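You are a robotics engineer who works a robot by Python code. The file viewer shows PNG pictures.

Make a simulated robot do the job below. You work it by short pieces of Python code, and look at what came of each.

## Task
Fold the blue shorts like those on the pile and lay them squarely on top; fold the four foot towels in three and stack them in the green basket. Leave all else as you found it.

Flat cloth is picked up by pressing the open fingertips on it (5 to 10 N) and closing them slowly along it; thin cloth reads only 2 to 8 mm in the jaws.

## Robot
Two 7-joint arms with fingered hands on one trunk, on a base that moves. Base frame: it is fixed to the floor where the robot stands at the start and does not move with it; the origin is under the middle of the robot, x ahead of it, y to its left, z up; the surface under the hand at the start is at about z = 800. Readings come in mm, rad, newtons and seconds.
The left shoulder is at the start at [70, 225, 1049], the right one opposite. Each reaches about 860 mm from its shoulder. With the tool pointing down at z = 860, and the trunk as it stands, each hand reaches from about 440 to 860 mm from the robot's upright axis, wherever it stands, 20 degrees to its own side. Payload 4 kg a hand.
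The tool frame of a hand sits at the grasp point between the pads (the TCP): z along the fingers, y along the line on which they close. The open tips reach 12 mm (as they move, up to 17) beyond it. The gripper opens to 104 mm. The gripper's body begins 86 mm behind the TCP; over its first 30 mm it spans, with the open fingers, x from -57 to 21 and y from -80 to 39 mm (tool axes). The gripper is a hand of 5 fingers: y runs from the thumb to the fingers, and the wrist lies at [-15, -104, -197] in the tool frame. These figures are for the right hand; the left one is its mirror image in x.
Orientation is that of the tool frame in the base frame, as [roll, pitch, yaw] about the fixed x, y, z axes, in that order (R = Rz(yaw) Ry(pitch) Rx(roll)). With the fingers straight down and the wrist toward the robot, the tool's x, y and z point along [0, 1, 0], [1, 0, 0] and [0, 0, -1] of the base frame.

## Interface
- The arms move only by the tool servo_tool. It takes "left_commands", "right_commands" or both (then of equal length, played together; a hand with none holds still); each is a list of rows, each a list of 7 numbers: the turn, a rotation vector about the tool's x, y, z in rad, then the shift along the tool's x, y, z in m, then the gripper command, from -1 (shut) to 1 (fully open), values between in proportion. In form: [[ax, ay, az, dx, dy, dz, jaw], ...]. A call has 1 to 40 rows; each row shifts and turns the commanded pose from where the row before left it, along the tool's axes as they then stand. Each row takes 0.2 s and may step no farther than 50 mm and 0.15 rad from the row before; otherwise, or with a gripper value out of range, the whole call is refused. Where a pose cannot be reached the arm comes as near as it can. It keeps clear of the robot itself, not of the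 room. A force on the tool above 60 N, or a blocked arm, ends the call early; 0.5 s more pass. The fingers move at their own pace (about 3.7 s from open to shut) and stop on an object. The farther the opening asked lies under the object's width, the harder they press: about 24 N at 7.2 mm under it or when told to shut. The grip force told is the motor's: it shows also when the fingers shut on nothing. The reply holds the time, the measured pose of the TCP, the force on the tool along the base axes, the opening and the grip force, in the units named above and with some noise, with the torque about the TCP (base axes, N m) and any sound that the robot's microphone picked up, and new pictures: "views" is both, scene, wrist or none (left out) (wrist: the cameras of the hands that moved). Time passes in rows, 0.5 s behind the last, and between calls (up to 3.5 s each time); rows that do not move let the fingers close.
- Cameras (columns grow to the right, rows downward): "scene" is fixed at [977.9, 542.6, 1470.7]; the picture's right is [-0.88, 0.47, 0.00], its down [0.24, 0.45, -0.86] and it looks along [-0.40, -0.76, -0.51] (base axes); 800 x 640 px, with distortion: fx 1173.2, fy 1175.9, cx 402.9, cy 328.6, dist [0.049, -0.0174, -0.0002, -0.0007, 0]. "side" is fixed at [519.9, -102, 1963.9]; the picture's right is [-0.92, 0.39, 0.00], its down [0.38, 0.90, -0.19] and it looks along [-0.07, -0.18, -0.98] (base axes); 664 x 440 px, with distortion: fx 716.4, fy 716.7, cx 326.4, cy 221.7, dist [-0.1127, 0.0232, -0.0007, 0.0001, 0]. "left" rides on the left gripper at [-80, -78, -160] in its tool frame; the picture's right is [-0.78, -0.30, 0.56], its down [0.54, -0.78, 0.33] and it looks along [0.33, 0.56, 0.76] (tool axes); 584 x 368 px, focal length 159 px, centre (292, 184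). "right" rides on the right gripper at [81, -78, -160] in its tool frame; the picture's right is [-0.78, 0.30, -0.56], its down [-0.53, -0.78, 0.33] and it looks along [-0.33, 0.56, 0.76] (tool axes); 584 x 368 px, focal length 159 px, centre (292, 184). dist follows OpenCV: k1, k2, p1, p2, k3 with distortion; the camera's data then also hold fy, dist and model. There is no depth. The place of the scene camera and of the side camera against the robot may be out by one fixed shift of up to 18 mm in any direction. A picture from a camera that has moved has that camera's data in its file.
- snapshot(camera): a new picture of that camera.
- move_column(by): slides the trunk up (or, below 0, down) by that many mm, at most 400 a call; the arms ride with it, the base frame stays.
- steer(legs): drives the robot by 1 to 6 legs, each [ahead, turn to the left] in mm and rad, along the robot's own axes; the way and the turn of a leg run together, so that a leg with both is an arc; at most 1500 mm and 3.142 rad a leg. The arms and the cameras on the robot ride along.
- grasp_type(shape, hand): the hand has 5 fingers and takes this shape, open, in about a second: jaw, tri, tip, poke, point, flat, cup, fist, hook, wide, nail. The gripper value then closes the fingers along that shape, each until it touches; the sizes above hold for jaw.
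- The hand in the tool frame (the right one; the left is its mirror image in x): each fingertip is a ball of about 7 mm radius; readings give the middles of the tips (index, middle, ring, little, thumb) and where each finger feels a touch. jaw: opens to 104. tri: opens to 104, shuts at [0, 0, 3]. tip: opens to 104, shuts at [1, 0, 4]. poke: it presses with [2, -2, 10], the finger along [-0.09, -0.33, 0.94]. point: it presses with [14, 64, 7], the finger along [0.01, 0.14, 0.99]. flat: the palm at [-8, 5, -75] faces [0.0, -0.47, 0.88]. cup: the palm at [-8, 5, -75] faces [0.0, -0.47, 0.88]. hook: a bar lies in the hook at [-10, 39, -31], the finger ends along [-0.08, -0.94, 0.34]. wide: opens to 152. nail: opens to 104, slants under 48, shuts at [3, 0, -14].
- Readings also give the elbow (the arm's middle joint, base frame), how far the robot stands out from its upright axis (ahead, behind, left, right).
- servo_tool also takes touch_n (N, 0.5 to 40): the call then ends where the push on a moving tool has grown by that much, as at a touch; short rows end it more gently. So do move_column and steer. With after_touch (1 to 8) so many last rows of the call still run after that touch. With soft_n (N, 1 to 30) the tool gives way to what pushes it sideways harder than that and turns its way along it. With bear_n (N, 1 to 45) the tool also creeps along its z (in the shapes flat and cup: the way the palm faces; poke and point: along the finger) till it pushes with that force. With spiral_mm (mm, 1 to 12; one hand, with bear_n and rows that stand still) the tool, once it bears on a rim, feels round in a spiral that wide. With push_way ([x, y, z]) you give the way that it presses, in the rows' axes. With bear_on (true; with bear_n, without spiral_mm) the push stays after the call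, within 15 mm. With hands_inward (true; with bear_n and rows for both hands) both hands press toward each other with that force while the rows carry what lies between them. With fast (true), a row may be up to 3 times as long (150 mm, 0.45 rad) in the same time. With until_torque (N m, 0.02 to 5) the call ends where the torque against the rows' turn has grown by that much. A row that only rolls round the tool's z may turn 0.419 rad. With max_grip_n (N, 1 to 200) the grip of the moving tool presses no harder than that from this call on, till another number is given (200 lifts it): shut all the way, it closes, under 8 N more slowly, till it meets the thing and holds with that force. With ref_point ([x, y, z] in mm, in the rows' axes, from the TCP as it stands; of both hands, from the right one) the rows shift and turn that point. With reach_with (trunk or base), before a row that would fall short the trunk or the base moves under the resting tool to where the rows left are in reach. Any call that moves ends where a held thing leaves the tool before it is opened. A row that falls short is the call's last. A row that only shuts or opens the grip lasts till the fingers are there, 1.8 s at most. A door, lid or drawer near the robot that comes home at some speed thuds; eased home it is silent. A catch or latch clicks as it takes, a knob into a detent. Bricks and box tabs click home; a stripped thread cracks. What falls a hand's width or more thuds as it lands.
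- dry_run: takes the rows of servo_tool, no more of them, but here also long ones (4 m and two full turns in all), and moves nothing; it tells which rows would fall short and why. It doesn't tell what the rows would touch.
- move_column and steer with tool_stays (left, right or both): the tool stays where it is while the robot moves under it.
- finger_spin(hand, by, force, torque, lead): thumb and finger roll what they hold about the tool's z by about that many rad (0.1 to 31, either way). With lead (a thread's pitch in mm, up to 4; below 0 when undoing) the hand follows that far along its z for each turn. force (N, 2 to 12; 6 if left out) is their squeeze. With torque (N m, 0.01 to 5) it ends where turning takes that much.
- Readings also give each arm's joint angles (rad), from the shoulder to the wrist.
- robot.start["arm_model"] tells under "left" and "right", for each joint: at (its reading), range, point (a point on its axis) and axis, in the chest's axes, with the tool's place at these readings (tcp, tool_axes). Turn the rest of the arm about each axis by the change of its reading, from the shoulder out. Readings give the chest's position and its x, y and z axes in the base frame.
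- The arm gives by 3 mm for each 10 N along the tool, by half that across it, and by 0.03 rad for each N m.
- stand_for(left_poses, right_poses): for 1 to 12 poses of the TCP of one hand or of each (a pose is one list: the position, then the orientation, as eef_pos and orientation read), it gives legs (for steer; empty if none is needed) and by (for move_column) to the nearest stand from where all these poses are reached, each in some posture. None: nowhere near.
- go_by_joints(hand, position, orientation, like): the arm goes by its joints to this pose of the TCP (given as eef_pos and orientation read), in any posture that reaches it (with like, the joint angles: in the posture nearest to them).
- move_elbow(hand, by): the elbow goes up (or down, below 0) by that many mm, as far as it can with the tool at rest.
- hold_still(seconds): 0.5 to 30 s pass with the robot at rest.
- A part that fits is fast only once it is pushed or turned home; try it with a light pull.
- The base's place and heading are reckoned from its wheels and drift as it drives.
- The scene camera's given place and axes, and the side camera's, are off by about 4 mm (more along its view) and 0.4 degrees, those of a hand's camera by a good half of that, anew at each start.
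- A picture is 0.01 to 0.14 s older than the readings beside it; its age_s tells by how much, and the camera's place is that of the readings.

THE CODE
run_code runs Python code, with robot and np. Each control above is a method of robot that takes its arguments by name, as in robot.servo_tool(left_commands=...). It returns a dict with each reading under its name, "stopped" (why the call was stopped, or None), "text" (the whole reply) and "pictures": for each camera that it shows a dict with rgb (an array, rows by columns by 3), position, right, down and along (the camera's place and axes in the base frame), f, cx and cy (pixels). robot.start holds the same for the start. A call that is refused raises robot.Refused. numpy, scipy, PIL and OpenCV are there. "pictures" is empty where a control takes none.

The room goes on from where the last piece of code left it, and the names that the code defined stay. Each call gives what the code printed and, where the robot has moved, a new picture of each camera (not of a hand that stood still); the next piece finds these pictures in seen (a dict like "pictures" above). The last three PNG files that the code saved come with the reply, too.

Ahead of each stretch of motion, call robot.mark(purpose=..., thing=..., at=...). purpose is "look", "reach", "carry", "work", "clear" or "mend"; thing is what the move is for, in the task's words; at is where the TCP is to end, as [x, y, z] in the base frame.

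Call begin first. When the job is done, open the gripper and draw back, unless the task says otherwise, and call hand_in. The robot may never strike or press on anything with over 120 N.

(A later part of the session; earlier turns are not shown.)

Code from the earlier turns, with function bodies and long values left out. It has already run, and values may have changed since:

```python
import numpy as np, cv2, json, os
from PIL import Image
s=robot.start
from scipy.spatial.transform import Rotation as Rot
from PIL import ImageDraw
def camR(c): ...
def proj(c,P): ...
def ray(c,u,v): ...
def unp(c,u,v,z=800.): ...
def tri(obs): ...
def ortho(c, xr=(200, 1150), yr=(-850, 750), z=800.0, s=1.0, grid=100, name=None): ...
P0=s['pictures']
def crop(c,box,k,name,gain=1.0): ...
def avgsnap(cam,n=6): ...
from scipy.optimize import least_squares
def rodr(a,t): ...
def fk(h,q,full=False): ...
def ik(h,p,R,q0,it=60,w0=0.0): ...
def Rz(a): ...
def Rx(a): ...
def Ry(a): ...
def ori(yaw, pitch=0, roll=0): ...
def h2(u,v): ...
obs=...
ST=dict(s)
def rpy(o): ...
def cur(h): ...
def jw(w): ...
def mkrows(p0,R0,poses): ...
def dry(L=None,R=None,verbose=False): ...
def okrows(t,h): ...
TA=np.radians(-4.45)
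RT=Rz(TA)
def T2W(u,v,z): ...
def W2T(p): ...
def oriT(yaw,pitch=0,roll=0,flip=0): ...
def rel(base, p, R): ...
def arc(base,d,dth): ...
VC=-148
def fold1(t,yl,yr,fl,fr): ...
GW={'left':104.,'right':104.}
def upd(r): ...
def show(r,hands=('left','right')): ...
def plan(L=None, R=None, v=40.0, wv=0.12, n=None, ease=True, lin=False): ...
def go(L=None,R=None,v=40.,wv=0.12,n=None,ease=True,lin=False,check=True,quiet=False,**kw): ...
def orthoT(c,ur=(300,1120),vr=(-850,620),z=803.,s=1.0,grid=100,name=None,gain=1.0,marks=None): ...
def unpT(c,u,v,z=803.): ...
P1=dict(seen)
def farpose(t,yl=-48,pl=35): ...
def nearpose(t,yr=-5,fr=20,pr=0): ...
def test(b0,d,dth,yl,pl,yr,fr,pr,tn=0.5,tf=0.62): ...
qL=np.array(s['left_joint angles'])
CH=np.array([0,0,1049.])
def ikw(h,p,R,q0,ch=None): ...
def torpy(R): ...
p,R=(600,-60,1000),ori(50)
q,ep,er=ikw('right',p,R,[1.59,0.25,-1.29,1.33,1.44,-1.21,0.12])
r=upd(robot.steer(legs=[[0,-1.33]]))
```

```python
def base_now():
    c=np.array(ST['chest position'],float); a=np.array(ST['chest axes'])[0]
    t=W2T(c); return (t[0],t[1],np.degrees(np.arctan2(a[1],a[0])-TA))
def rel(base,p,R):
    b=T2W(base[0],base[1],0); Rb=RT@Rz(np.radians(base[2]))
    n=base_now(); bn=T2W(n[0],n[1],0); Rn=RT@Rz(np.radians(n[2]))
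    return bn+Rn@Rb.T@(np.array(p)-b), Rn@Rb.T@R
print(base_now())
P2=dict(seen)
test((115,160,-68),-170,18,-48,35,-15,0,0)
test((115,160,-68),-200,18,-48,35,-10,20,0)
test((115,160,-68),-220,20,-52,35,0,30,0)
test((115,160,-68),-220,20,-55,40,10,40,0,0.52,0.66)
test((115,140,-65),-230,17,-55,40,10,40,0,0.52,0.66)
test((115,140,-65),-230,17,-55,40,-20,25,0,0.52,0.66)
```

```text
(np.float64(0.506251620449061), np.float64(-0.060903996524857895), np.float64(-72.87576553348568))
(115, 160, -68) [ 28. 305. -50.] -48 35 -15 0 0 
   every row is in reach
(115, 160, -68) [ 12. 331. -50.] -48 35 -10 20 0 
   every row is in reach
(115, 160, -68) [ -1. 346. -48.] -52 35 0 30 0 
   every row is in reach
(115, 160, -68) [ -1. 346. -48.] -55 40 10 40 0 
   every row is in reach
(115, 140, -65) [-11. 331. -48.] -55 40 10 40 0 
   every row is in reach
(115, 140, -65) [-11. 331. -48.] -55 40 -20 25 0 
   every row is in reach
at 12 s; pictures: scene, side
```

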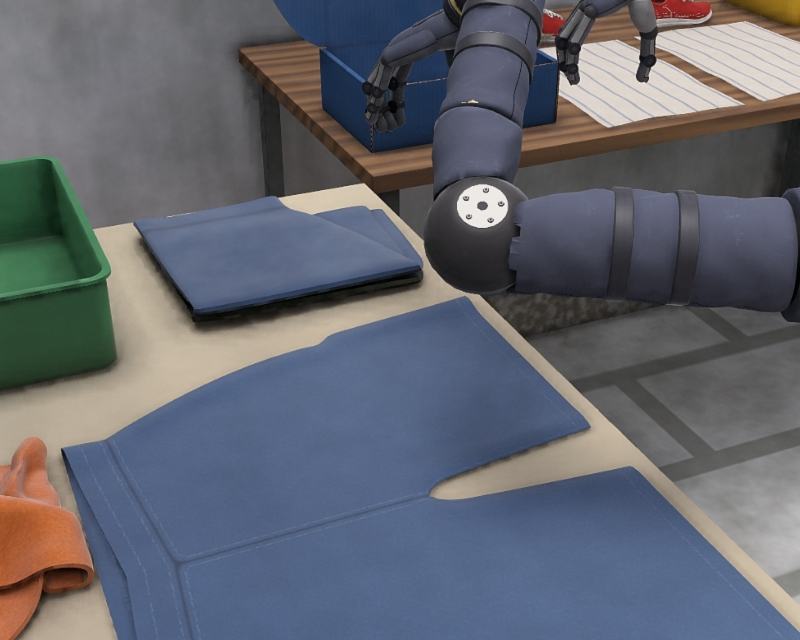

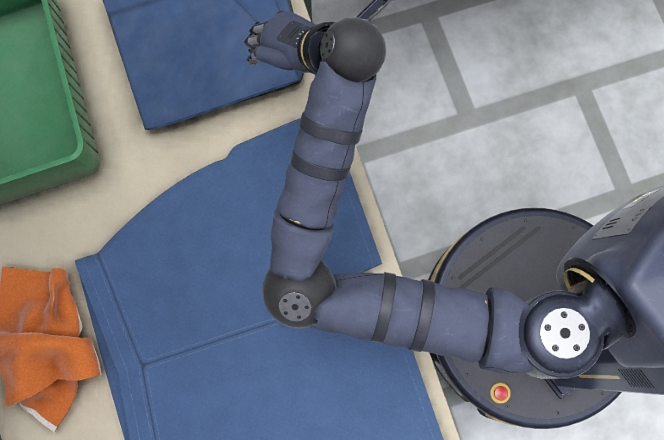

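```python
robot.mark(purpose='reach',thing='blue shorts',at=T2W(832,-326,900).round().tolist())
r=upd(robot.steer(legs=[[0,np.radians(-54.6)],[-189,0],[0,np.radians(60.5)]])); show(r); print(base_now())
r=go(L=[(T2W(815,-305,900),oriT(-55),56)],R=[(T2W(420,-435,900),oriT(-5),56)])
print(r['left_fingertips'],r['right_fingertips'])
P3={k:robot.snapshot(camera=k)['pictures'][k] for k in ('left','right','side','scene')}
orthoT(P3['left'],ur=(600,1100),vr=(-700,0),s=1.5,grid=50,name='c1'); orthoT(P3['right'],ur=(300,800),vr=(-700,0),s=1.5,grid=50,name='c2')
```

```text
t=18.3 stopped=None
 left: T[580.8, -287.2, 1019.6] F=[0.9, -0.1, 1.2] w=70.8 g=0.1 elbowT=[652.0, 35.0, 1047.0]
 right: T[294.3, -429.6, 999.7] F=[-0.8, 0.7, -0.2] w=68.0 g=0.0 elbowT=[-82.0, -333.0, 1072.0]
(np.float64(116.37071948990774), np.float64(146.67125023467008), np.float64(-67.15853667591684))
rows 9, wall 3s; err {'left': [-0.4, -0.5, 0.0], 'right': [0.2, 0.3, -0.4]}
t=20.7 stopped=None
 left: T[814.6, -305.5, 900.0] F=[-2.3, 3.0, 1.0] w=56.4 g=0.1 elbowT=[664.0, 68.0, 1007.0]
 right: T[420.2, -434.7, 899.6] F=[-0.2, 0.2, -0.4] w=56.0 g=0.2 elbowT=[38.0, -319.0, 1028.0]
  left joints allow a turn about the tool's z of: [0.873, -1.396]
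  right joints allow a turn about the tool's z of: [2.094, -0.524]
[[-5.3, 35.1, 3.6], [11.0, 36.1, 3.8], [26.9, 36.6, 0.1], [43.3, 38.3, -11.3], [0.3, -35.8, 3.3]] [[6.0, 34.9, 3.6], [-11.2, 34.4, 4.5], [-26.9, 35.8, 0.2], [-41.8, 38.0, -11.6], [0.6, -35.7, 3.3]]
at 21 s; pictures: scene, right, left, side, c1.png, c2.png
```

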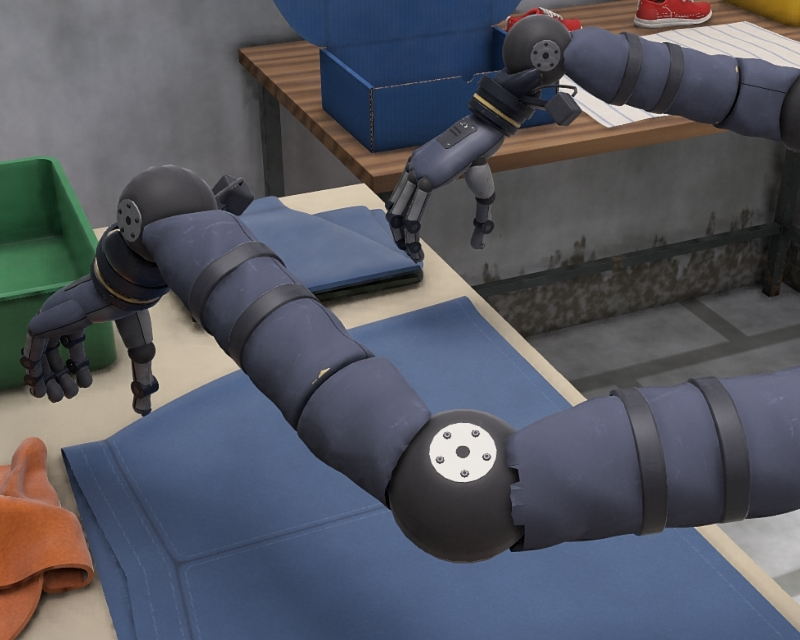

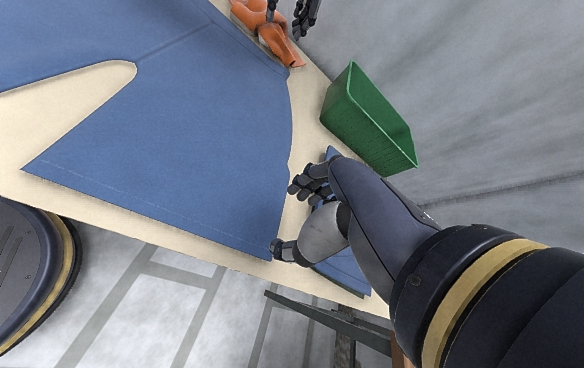

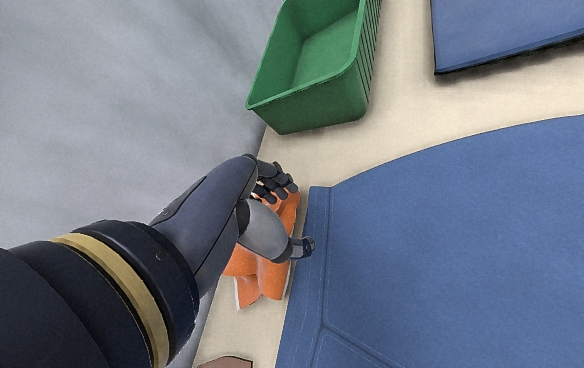

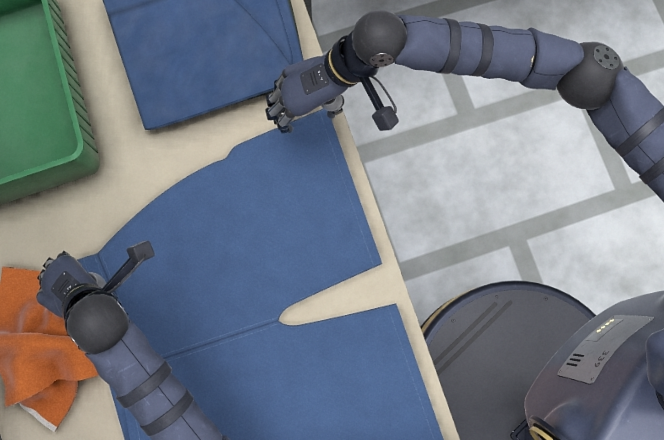

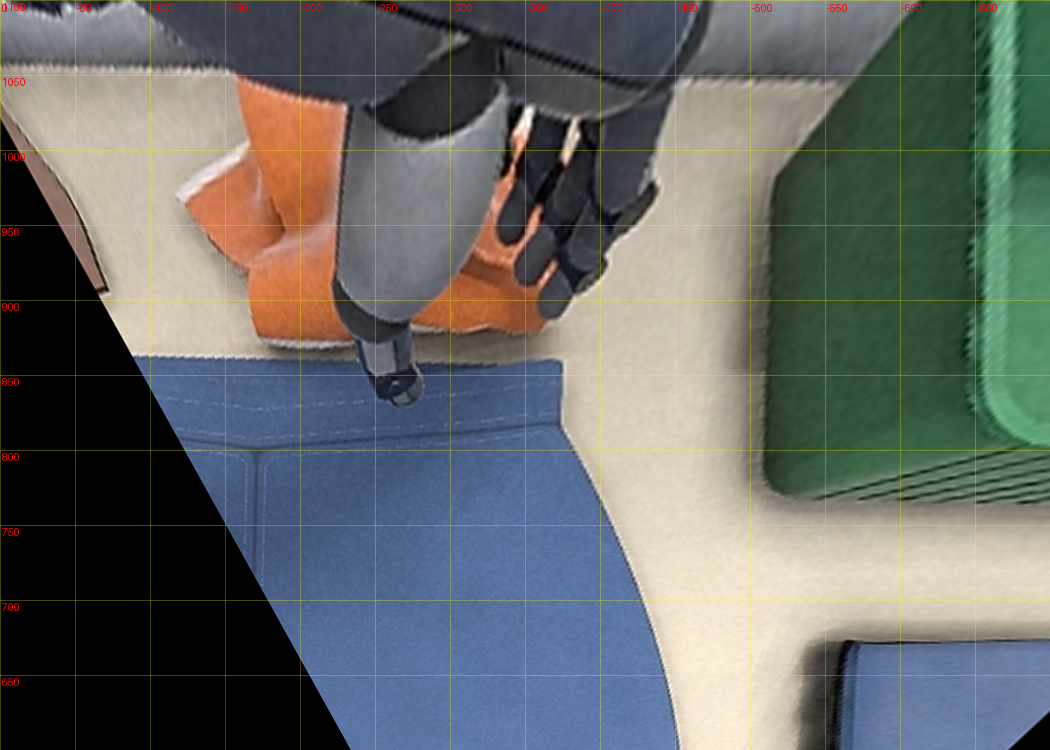

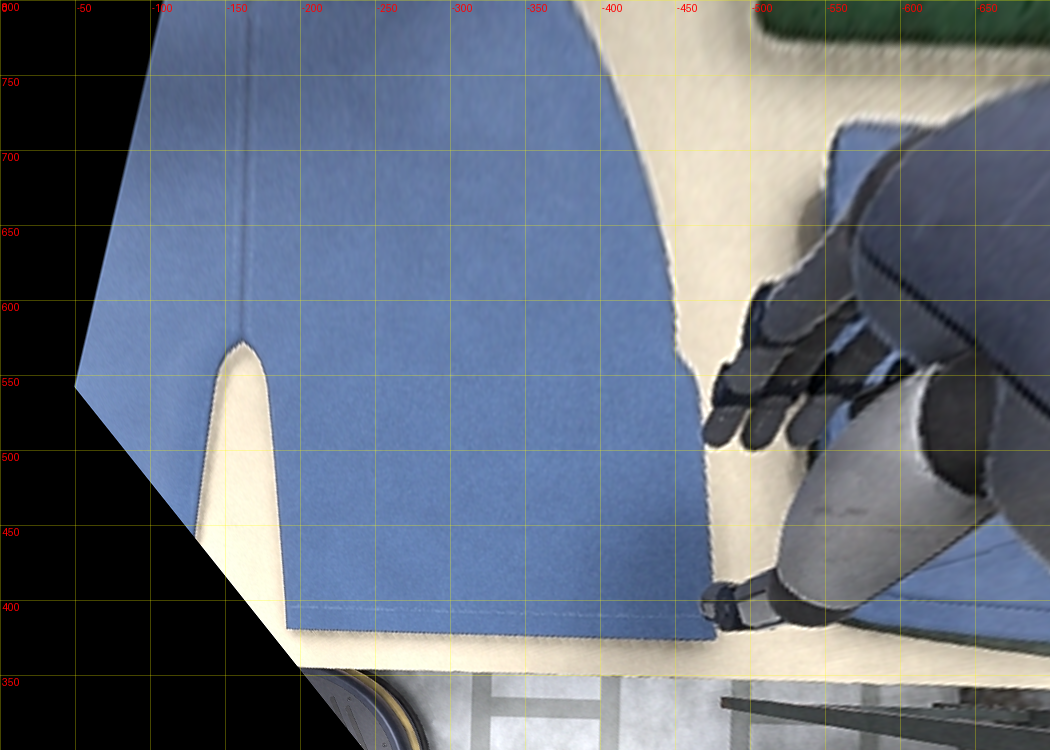

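```python
RT0=Rz(TA)
def px(c,u,v,z=803.): return tuple(proj(c,RT0@np.array([u,v,z])))
OB=[]
for k,o in obs.items():
    if k=='waistL': continue
    for c,uv in o.items(): OB.append((k,c,P0[c],uv,0))
OB+=[('hemRi','scene',P1['scene'],(590,427),0)]
OB+=[('hemLo','left',P1['left'],px(P1['left'],383,166),0),('hemLo','right',P1['right'],px(P1['right'],382,175),0),
     ('hemLi','right',P1['right'],px(P1['right'],382,-112),0),('hemRi','right',P1['right'],px(P1['right'],381.5,-181),0),('crotch','right',P1['right'],px(P1['right'],572,-146),0),
     ('pillar','left',P1['left'],px(P1['left'],962,298),0),('pillar','right',P1['right'],px(P1['right'],959,299),0),
     ('pinkc','left',P1['left'],px(P1['left'],686,241),0),('pinkc','right',P1['right'],px(P1['right'],682,251),0)]
OB+=[('junc','left',P3['left'],px(P3['left'],800,-171.5),1),('waistR','left',P3['left'],px(P3['left'],860,-373),1),
     ('crotch','right',P3['right'],px(P3['right'],572,-161),1),('hemRo','right',P3['right'],px(P3['right'],373.5,-476.5),1),('hemRi','right',P3['right'],px(P3['right'],381,-191),1)]
names=sorted({o[0] for o in OB}); cams=['scene','side','left','right']
init={n:unp(*[(o[2],*o[3]) for o in OB if o[0]==n][0],803) for n in names}
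def adj(c,d):
    R=camR(c); c2=dict(c); c2['position']=np.array(c['position'])+R.T@d[:3]; R2=Rot.from_rotvec(d[3:]).as_matrix()@R
    c2['right'],c2['down'],c2['along']=R2; return c2
def resid(x):
    pts=x[:3*len(names)].reshape(-1,3); cd=x[3*len(names):-3].reshape(4,6); D=x[-3:]; out=[]
    for n,cn,c,uv,k in OB:
        P=pts[names.index(n)]
        if k: P=Rz(D[2])@P+[D[0],D[1],0]
        out+=list((proj(adj(c,cd[cams.index(cn)]),P)-uv)/(1.0 if cn=='scene' else 0.6))
    for i in range(4): out+=list(cd[i,:3]/(8 if i<2 else 2))+list(cd[i,3:]/(0.006 if i<2 else 0.004))
    out+=list((pts[:,2]-804)/6)
    return np.array(out)
x0=np.r_[np.concatenate([init[n] for n in names]),np.zeros(27)]
sol=least_squares(resid,x0,x_scale='jac',loss='soft_l1')
x=sol.x; pts=x[:3*len(names)].reshape(-1,3); CD=dict(zip(cams,x[3*len(names):-3].reshape(4,6))); D=x[-3:]
for n,p in zip(names,pts): print(n,(RT0.T@p).round(1))
for k,v in CD.items(): print(k,v[:3].round(1),np.degrees(v[3:]).round(2))
print(D[:2],np.degrees(D[2])); print(np.abs(resid(x)[:2*len(OB)]).round(1).reshape(-1,2).max(1))
```

```text
crotch [ 574.  -149.4  803.5]
hemLi [ 384.9 -114.9  803.1]
hemLo [385.7 165.6 810.1]
hemRi [ 385.  -183.8  803.7]
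hemRo [ 384.7 -465.9  805.9]
junc [ 802.6 -149.3  805. ]
pillar [964.6 298.8 800.4]
pinkc [681.2 240.6 809.6]
waistR [ 865.3 -346.3  807.8]
scene [ 4.3  0.6 13.7] [-0.18  0.26  0.16]
side [ 2.5 -0.4 -2.8] [ 0.01 -0.13 -0.15]
left [0.4 0.1 0. ] [0.09 0.   0.13]
right [2.1 2.7 1.8] [-0.02 -0.11  0.03]
[-0.3853553  -3.09855421] -1.4163466696321212
[0.3 0.7 0.5 1.  1.2 0.8 1.3 0.7 1.4 0.7 2.1 0.6 1.3 0.7 0.3 0.8 0.6 0.2
 1.2 1.8 0.4 0.4 0.3 0.7 0.3 0.2 0.3 0.9 1.  0.2 0.2 0.4 0.4 0.2]
at 21 s; pictures: none, as the robot has not moved
```

```python
DRIFT=[float(D[0]),float(D[1]),float(D[2])]
def setdrift(dx,dy,a):
    global RT,TT,DRIFT
    DRIFT=[dx,dy,a]; RT=Rz(a)@RT0; TT=np.array([dx,dy,0.])
setdrift(*DRIFT)
def T2W(u,v,z): return RT@np.array([u,v,z],float)+TT
def W2T(p): return RT.T@(np.array(p,float)-TT)
def camT(c,name):
    c=adj(c,CD[name]); R=camR(c); c=dict(c)
    if name in('scene','side'): c['position']=RT0.T@c['position']; R=R@RT0
    else: c['position']=W2T(c['position']); R=R@RT
    c['right'],c['down'],c['along']=R; c['name']=name; return c
def snap(name,n=1):
    return camT(avgsnap(name,n) if n>1 else robot.snapshot(camera=name)['pictures'][name],name)
def top(c,ur=(300,1120),vr=(-850,620),z=803.,s=1.0,grid=50,name=None,gain=1.0,marks=None):
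    xs=np.arange(ur[1],ur[0],-1/s); ys=np.arange(vr[1],vr[0],-1/s)
    X,Y=np.meshgrid(xs,ys,indexing='ij')
    uv=proj(c,np.stack([X,Y,np.full_like(X,z)],-1)).astype(np.float32)
    im=cv2.remap(c['rgb'],uv[...,0],uv[...,1],cv2.INTER_CUBIC)
    im=Image.fromarray(np.clip(im*gain,0,255).astype(np.uint8))
    d=ImageDraw.Draw(im,'RGBA')
    if grid:
        for x in range(int(np.ceil(ur[0]/grid)*grid),int(ur[1])+1,grid):
            r=(ur[1]-x)*s; d.line([(0,r),(im.width,r)],fill=(255,255,0,60)); d.text((2,r+1),str(x),fill=(255,0,0,255))
        for y in range(int(np.ceil(vr[0]/grid)*grid),int(vr[1])+1,grid):
            r=(vr[1]-y)*s; d.line([(r,0),(r,im.height)],fill=(255,255,0,60)); d.text((r+2,2),str(y),fill=(255,0,0,255))
    for m in marks or []:
        a,b=(vr[1]-m[1])*s,(ur[1]-m[0])*s; d.ellipse([a-3,b-3,a+3,b+3],outline=(255,0,0,255))
    if name: im.save(f'/tmp/{name}.png')
    return im
def base_now():
    a=RT.T@np.array(ST['chest axes'])[0]; t=W2T(ST['chest position']); return (round(t[0],1),round(t[1],1),round(np.degrees(np.arctan2(a[1],a[0])),2))
def PT(u,v,z,yaw,pitch=0,roll=0,flip=0,w=None): return (T2W(u,v,z),oriT(yaw,pitch,roll,flip),w)
def posT(h): return W2T(ST[h+'_eef_pos'])
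def tipsT(h):
    p,R=cur(h); return np.array([W2T(p+R@np.array(t)) for t in ST[h+'_fingertips']]).round(1)
def press(hands,f=7,n=5):
    r=upd(robot.servo_tool(**{h+'_commands':[[0,0,0,0,0,0,jw(GW[h])]]*n for h in hands},bear_n=f)); show(r,hands); return r
def pinch(keep,f=7,step=4.,wend=5.,**kw):
    # keep: {hand: +1 fingers stay / -1 thumb stays / 0 both move}
    n=int(np.ceil((max(GW[h] for h in keep)-13)/step)); rows={}
    for h,k in keep.items():
        ws=list(np.linspace(GW[h],13,n+1)[1:]); prev=GW[h]; rr=[]
        for w in ws: rr.append([0,0,0,0,k*(prev-w)/2000,0,jw(w)]); prev=w
        rr+=[[0,0,0,0,k*(13-wend)/4000,0,-1]]*2+[[0,0,0,0,0,0,-1]]*2
        rows[h+'_commands']=rr
    r=upd(robot.servo_tool(**rows,bear_n=f,**kw))
    for h in keep: GW[h]=0.
    show(r,tuple(keep)); return r
def zoom(c,P,half=60,k=6,name='c1',gain=1.0):
    u,v=proj(c,P); u,v=int(u),int(v); return crop(c,(u-half,v-half,u+half,v+half),k,name,gain)
print(base_now())
robot.mark(purpose='reach',thing='blue shorts',at=T2W(820,-318,814).round().tolist())
r=go(L=[PT(820,-318,824,-55,w=44)],R=[PT(424,-444,824,8,w=44)],v=25)
r=press(('left','right'))
print(tipsT('left'),tipsT('right'))
```

```text
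(np.float64(113.1), np.float64(153.0), np.float64(-65.78))
rows 6, wall 7s; err {'left': [0.7, 3.0, 0.0], 'right': [-0.3, 3.4, -0.2]}
t=22.5 stopped=None
 left: T[820.6, -318.1, 824.0] F=[-0.2, 1.3, 2.0] w=43.6 g=0.0 elbowT=[646.0, 55.0, 980.0]
 right: T[423.7, -443.7, 823.8] F=[-0.2, 0.5, 1.0] w=44.0 g=0.0 elbowT=[62.0, -305.0, 994.0]
  left joints allow a turn about the tool's z of: [0.698, -1.222]
  right joints allow a turn about the tool's z of: [2.269, -0.175]
t=24.0 stopped=None
 left: T[820.6, -317.7, 814.9] F=[-0.2, 1.0, 2.0] w=43.6 g=0.0 elbowT=[645.0, 56.0, 976.0]
 right: T[423.8, -443.7, 812.9] F=[-0.9, 0.3, 4.2] w=44.0 g=0.1 elbowT=[63.0, -304.0, 988.0]
  left_mean force: [-0.4, 0.93, 0.99]
  right_mean force: [-0.79, 0.27, 1.25]
  left joints allow a turn about the tool's z of: [0.698, -1.222]
  right joints allow a turn about the tool's z of: [2.269, -0.175]
[[ 832.8 -344.8  811.1]
 [ 845.3 -335.   811.3]
 [ 860.9 -326.2  815.4]
 [ 874.2 -319.6  826.6]
 [ 804.1 -292.9  812.2]] [[ 450.6 -433.9  808.7]
 [ 453.5 -450.4  808.7]
 [ 456.9 -467.1  812.7]
 [ 460.9 -481.6  825. ]
 [ 393.7 -448.2  809.9]]
at 24 s; pictures: scene, right, left, side
```

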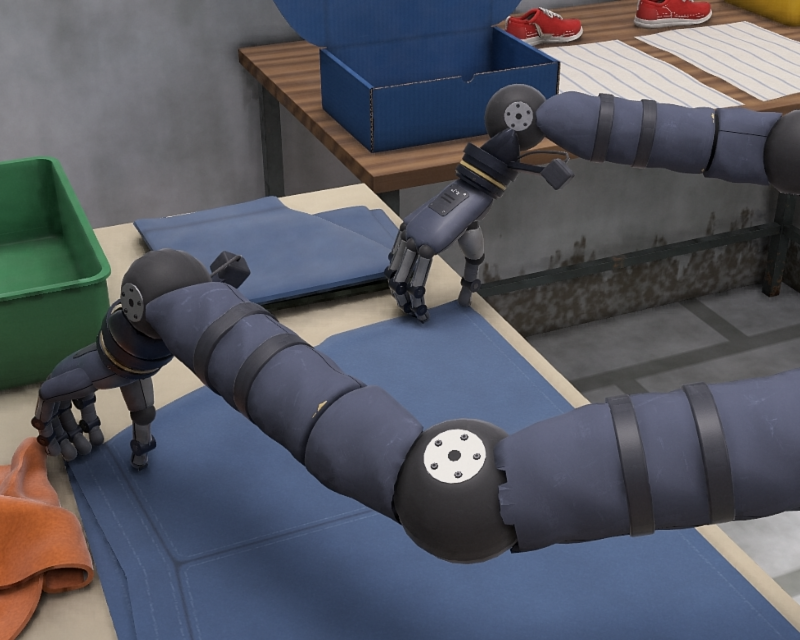

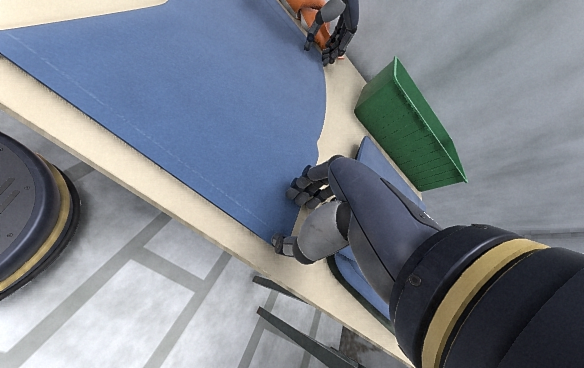

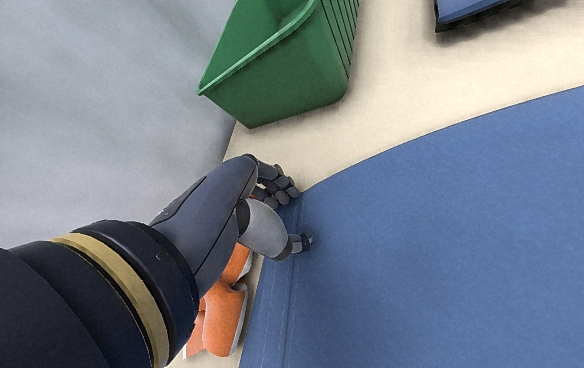

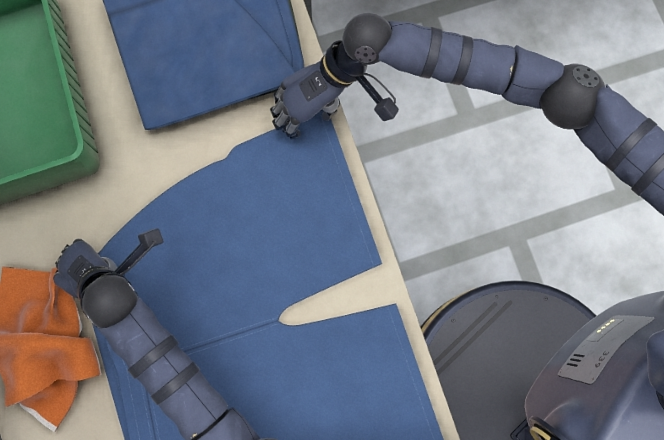

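```python
r=press(('left','right'),n=5)
print(tipsT('left'),tipsT('right'))
r=pinch({'left':-1,'right':+1})
print(tipsT('left'),tipsT('right'))
c=snap('scene',2); zoom(c,posT('left'),80,5,'c1',1.2); zoom(c,posT('right'),80,5,'c2',1.2)
```

```text
t=25.3 stopped=None
 left: T[820.0, -318.0, 814.1] F=[0.5, 0.7, 6.3] w=44.8 g=0.2 elbowT=[645.0, 57.0, 974.0]
 right: T[423.7, -443.2, 813.2] F=[0.1, 0.1, 7.2] w=42.4 g=0.0 elbowT=[63.0, -303.0, 987.0]
  left_mean force: [0.45, 0.84, 4.69]
  right_mean force: [-0.37, -0.53, 5.81]
  left joints allow a turn about the tool's z of: [0.698, -1.222]
  right joints allow a turn about the tool's z of: [2.269, -0.175]
[[ 831.4 -345.1  810.7]
 [ 844.7 -335.3  810.8]
 [ 860.3 -326.5  814.9]
 [ 873.6 -319.8  826.1]
 [ 803.5 -293.2  811.1]] [[ 451.4 -432.5  808.6]
 [ 455.2 -450.6  809.2]
 [ 456.9 -466.6  813.1]
 [ 460.8 -481.1  825.5]
 [ 393.6 -447.7  810.2]]
t=27.9 stopped=stopped in row 11 (left hand): the held thing left the tool; the commanded pose is now the measured one
 left: T[811.4, -304.6, 814.2] F=[1.1, -0.5, 3.8] w=0.0 g=0.1 elbowT=[653.0, 78.0, 970.0]
 right: T[440.6, -441.5, 812.0] F=[-0.8, 0.2, 2.8] w=7.2 g=24.0 elbowT=[82.0, -295.0, 990.0]
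  left joints allow a turn about the tool's z of: [0.873, -1.396]
  right joints allow a turn about the tool's z of: [2.094, -0.175]
  stopped in row 11 (left hand): the held thing left the tool; the commanded pose is now the measured one
[[ 811.9 -315.3  810.4]
 [ 824.  -303.2  810.4]
 [ 836.5 -293.6  813.6]
 [ 849.7 -284.4  826.1]
 [ 808.5 -301.2  811.8]] [[ 448.8 -436.2  809.1]
 [ 450.6 -451.3  809.7]
 [ 451.3 -468.6  812.5]
 [ 455.4 -482.3  824. ]
 [ 435.7 -442.4  812.3]]
at 28 s; pictures: scene, right, left, side, c1.png, c2.png
```

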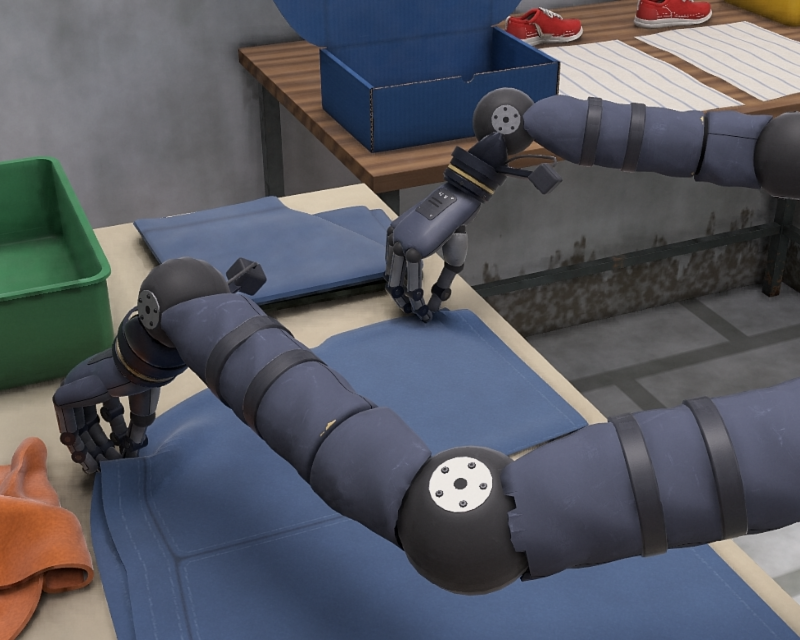

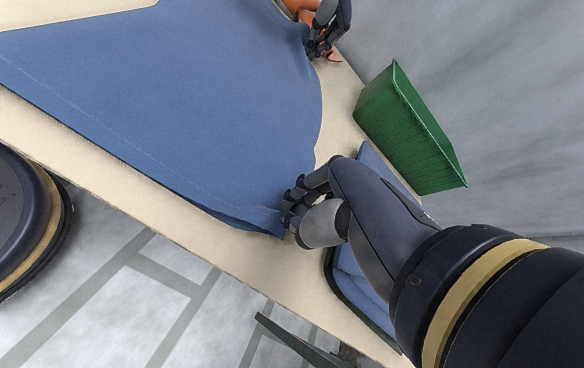

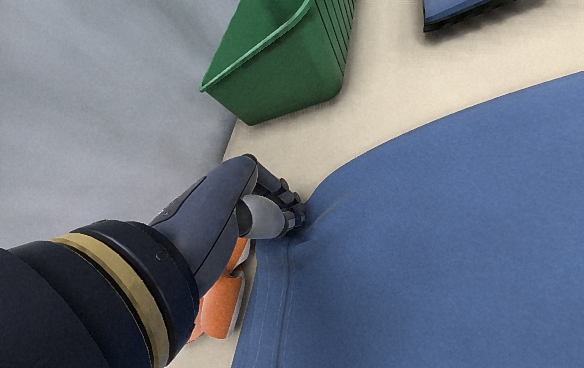

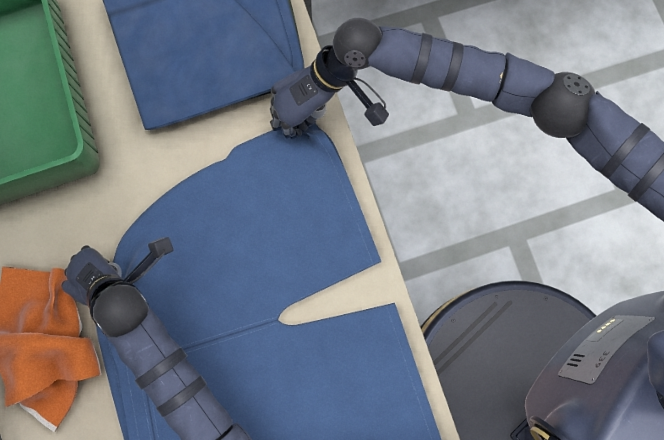

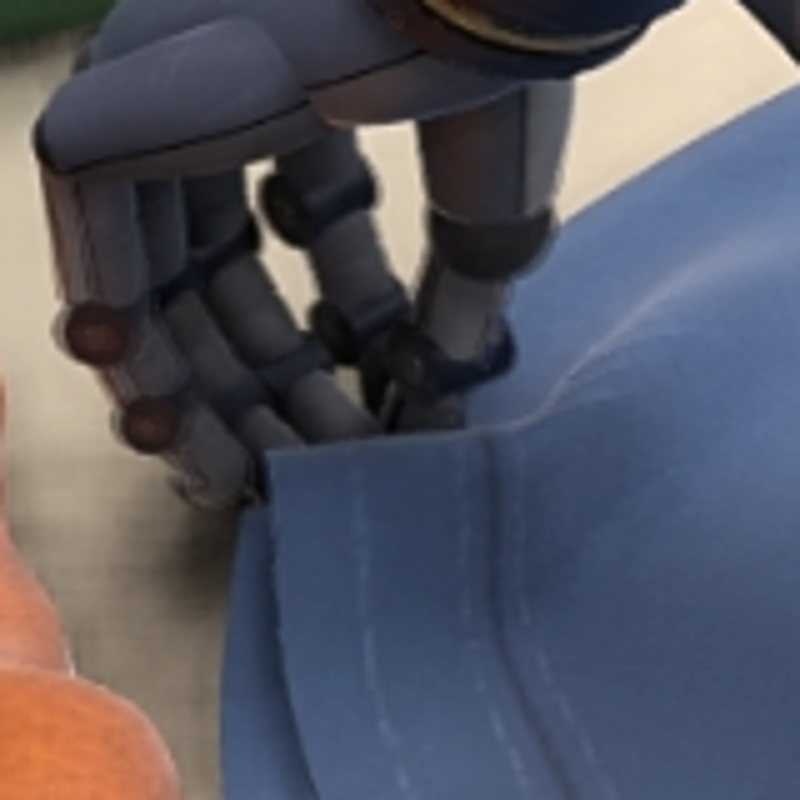

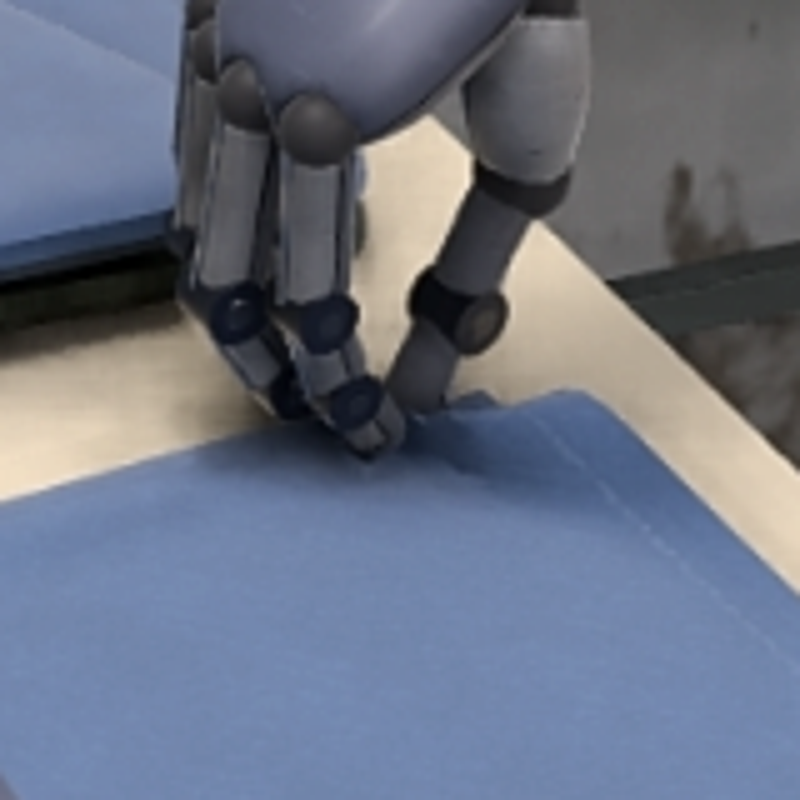

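```python
print(ST['text'])
cl=snap('left',3); cr=snap('right',3); cs=snap('side',3)
zoom(cl,posT('left'),55,9,'c1',1.3); zoom(cr,posT('right'),55,9,'c2',1.2)
top(cs,ur=(330,950),vr=(-560,-100),s=1.8,name='c3',gain=1.2)
```

```text
time_s: 27.9
left_eef_pos: [775.6, -389.0, 814.2]
left_orientation: [3.129, 0.002, 0.508]
left_wrist_force: [1.1, -0.5, 3.8]
left_ft_torque: [-0.23, -0.02, -0.11]
left_grip_width: 0.0
left_grasp_force: 0.1
left_shape: jaw
left_fingertips: [[-5.7, 9.1, 3.9], [11.1, 6.1, 3.9], [26.9, 5.4, 0.6], [43.0, 5.6, -11.9], [-0.4, -4.4, 2.3]]
left_joint angles: [1.199, 0.846, -0.965, 1.065, 0.995, -1.096, 0.337]
left_elbow: [657.0, 8.0, 970.0]
right_eef_pos: [392.8, -487.3, 812.0]
right_orientation: [3.135, 0.002, 1.6]
right_wrist_force: [-0.8, 0.2, 2.8]
right_ft_torque: [0.09, 0.05, 0.09]
right_grip_width: 7.2
right_grasp_force: 24.0
right_shape: jaw
right_fingertips: [[4.2, 8.8, 2.9], [-11.0, 8.6, 2.4], [-28.3, 7.0, -0.4], [-42.4, 9.4, -11.9], [-0.3, -5.0, -0.3]]
right_joint angles: [1.389, 0.016, -1.196, 0.674, 1.592, -1.15, -0.749]
right_elbow: [51.0, -305.0, 990.0]
left joints allow a turn about the tool's z of: [0.873, -1.396]
right joints allow a turn about the tool's z of: [2.094, -0.175]
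trunk travel left (down, up): [-538.0, 402.0]
robot x, y, heading: [126.1, 138.2, -1.246]
stands out: [750.0, 270.0, 540.0, 310.0]
chest position: [127.1, 138.3, 1043.0]
chest axes: [[0.3152, -0.949, 0.0009], [0.949, 0.3152, 0.0003], [-0.0006, 0.0008, 1.0]]
stopped in row 11 (left hand): the held thing left the tool; the commanded pose is now the measured one
at 29 s; pictures: c1.png, c2.png, c3.png
```

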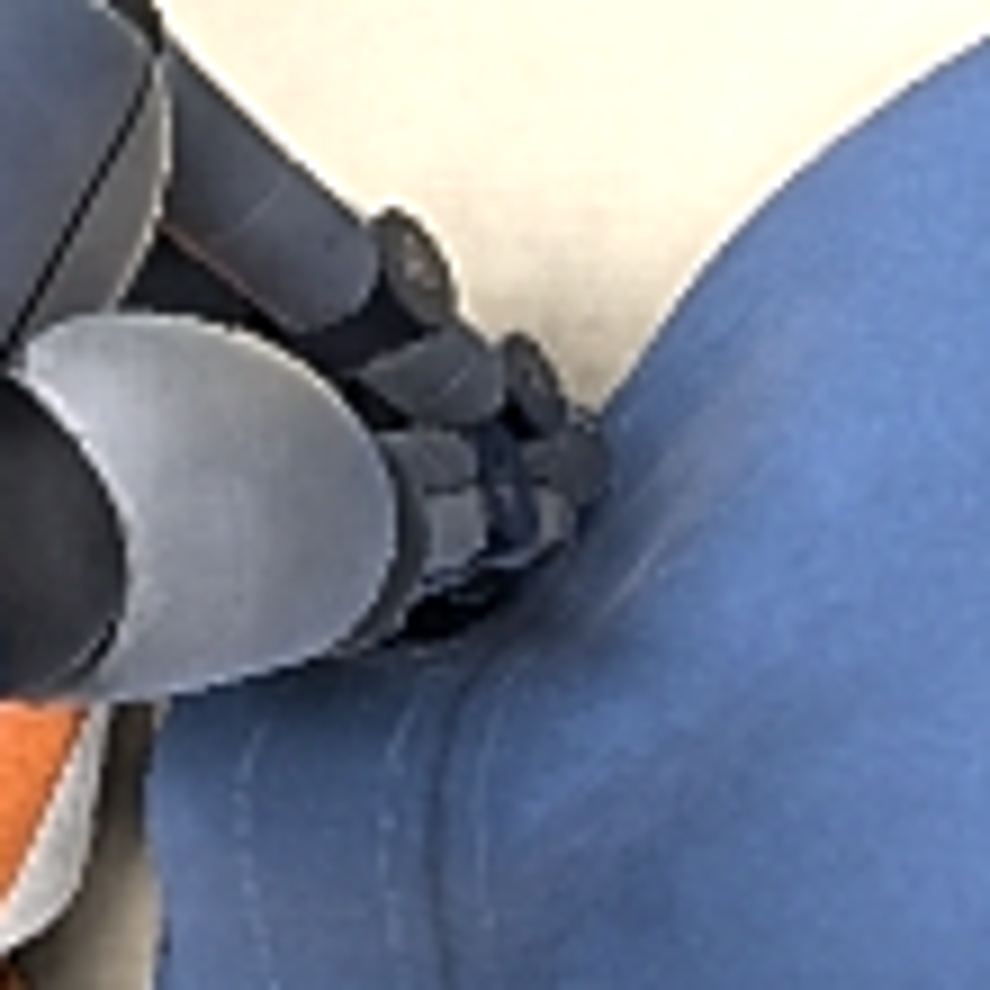

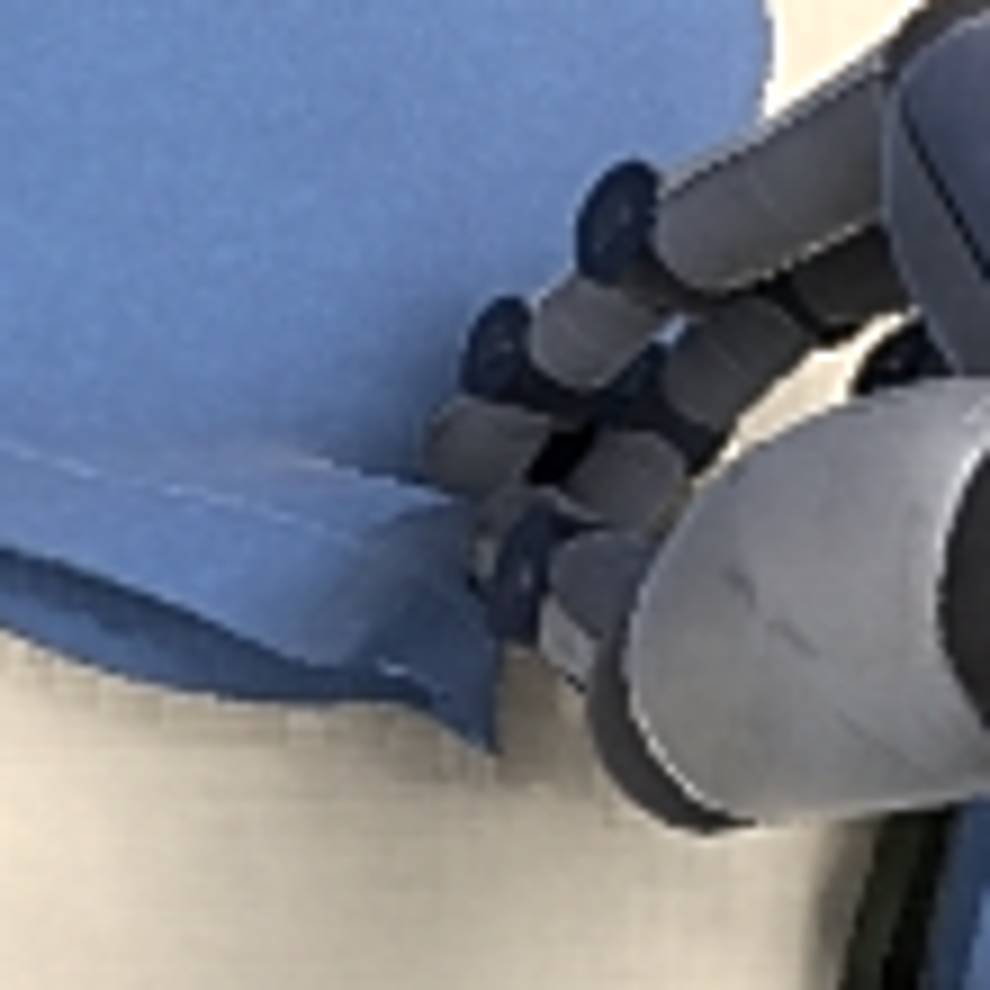

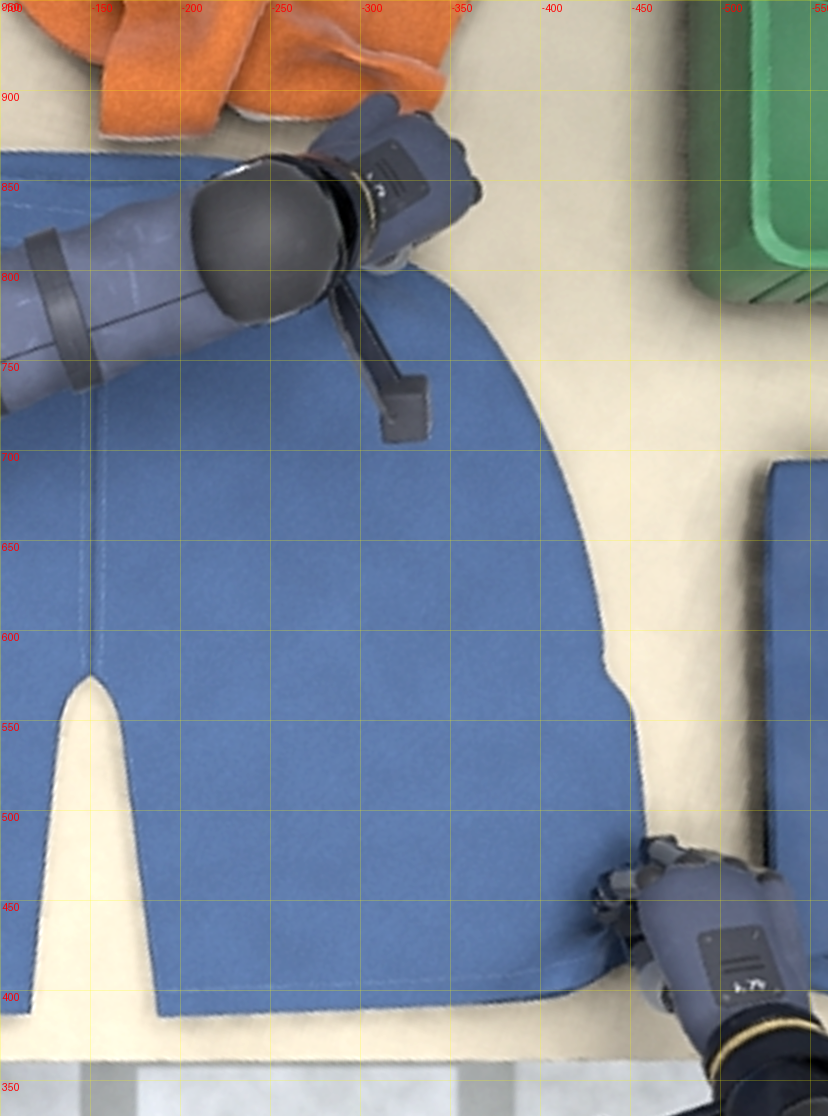

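```python
c=snap('scene',3)
def onplane(c,u,v,axis,val):
    d=ray(c,u,v); p=np.array(c['position']); return p+d*(val-p[axis])/d[axis]
for uv,uu in [((101,461),850),((101,461),858),((145,457),808),((145,457),812),((170,430),780)]: print(uv,onplane(c,*uv,0,uu).round())
print(proj(c,tipsT('left')).round())
print(ST['left_grip_width'],ST['right_grip_width'])
r=robot.snapshot(camera='right'); print(r['text'])
crop(c,(50,380,260,560),5,'c1',1.4)
```

```text
(101, 461) [ 850. -153.  920.]
(101, 461) [858. -71. 978.]
(145, 457) [ 808. -216.  868.]
(145, 457) [ 812. -188.  889.]
(170, 430) [ 780. -244.  871.]
[[124. 450.]
 [114. 460.]
 [102. 466.]
 [ 87. 464.]
 [131. 456.]]
0.0 7.2
taken
at 29 s; pictures: c1.png
```

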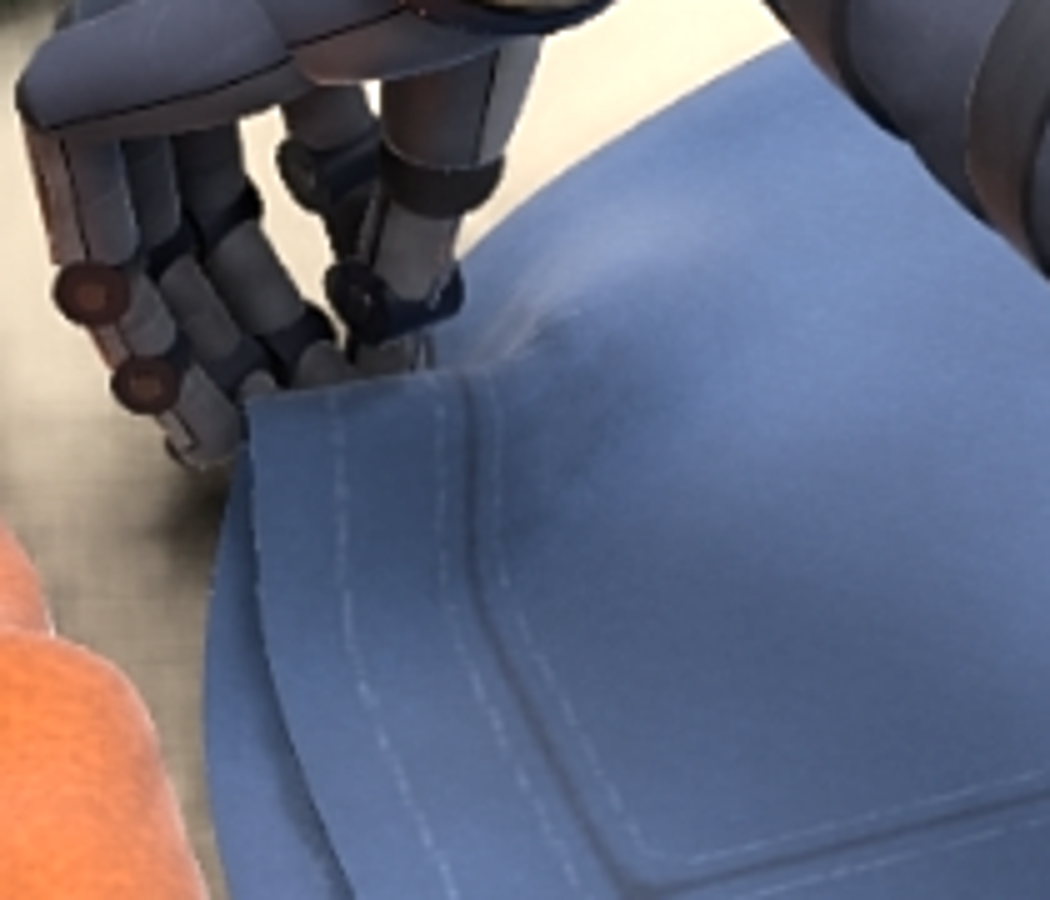

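```python
robot.mark(purpose='mend',thing='blue shorts',at=T2W(820,-292,845).round().tolist())
GW['left']=0.
r=go(L=[PT(812,-305,836,-55,w=14),PT(818,-297,846,-55,3,w=60)],n=10)
c=snap('scene',2); crop(c,(30,340,260,560),4,'c1',1.4)
cl=snap('left',2); top(cl,ur=(700,920),vr=(-420,-150),s=3.5,name='c2',gain=1.3,grid=25,z=806)
print(tipsT('left'),r['right_grip_width'],r['right_grasp_force'])
```

```text
rows 10, wall 36s; err {'left': [-0.0, 3.1, -2.9]}
t=31.4 stopped=None
 left: T[817.9, -297.1, 843.1] F=[-3.2, 1.6, 1.5] w=57.6 g=0.0 elbowT=[658.0, 90.0, 978.0]
  left joints allow a turn about the tool's z of: [0.873, -1.571]
[[ 834.5 -330.7  840.2]
 [ 848.  -320.4  840.9]
 [ 862.2 -311.6  845.2]
 [ 873.8 -303.6  855.6]
 [ 796.1 -265.6  839. ]] 4.4 23.8
at 31 s; pictures: scene, left, side, c1.png, c2.png
```

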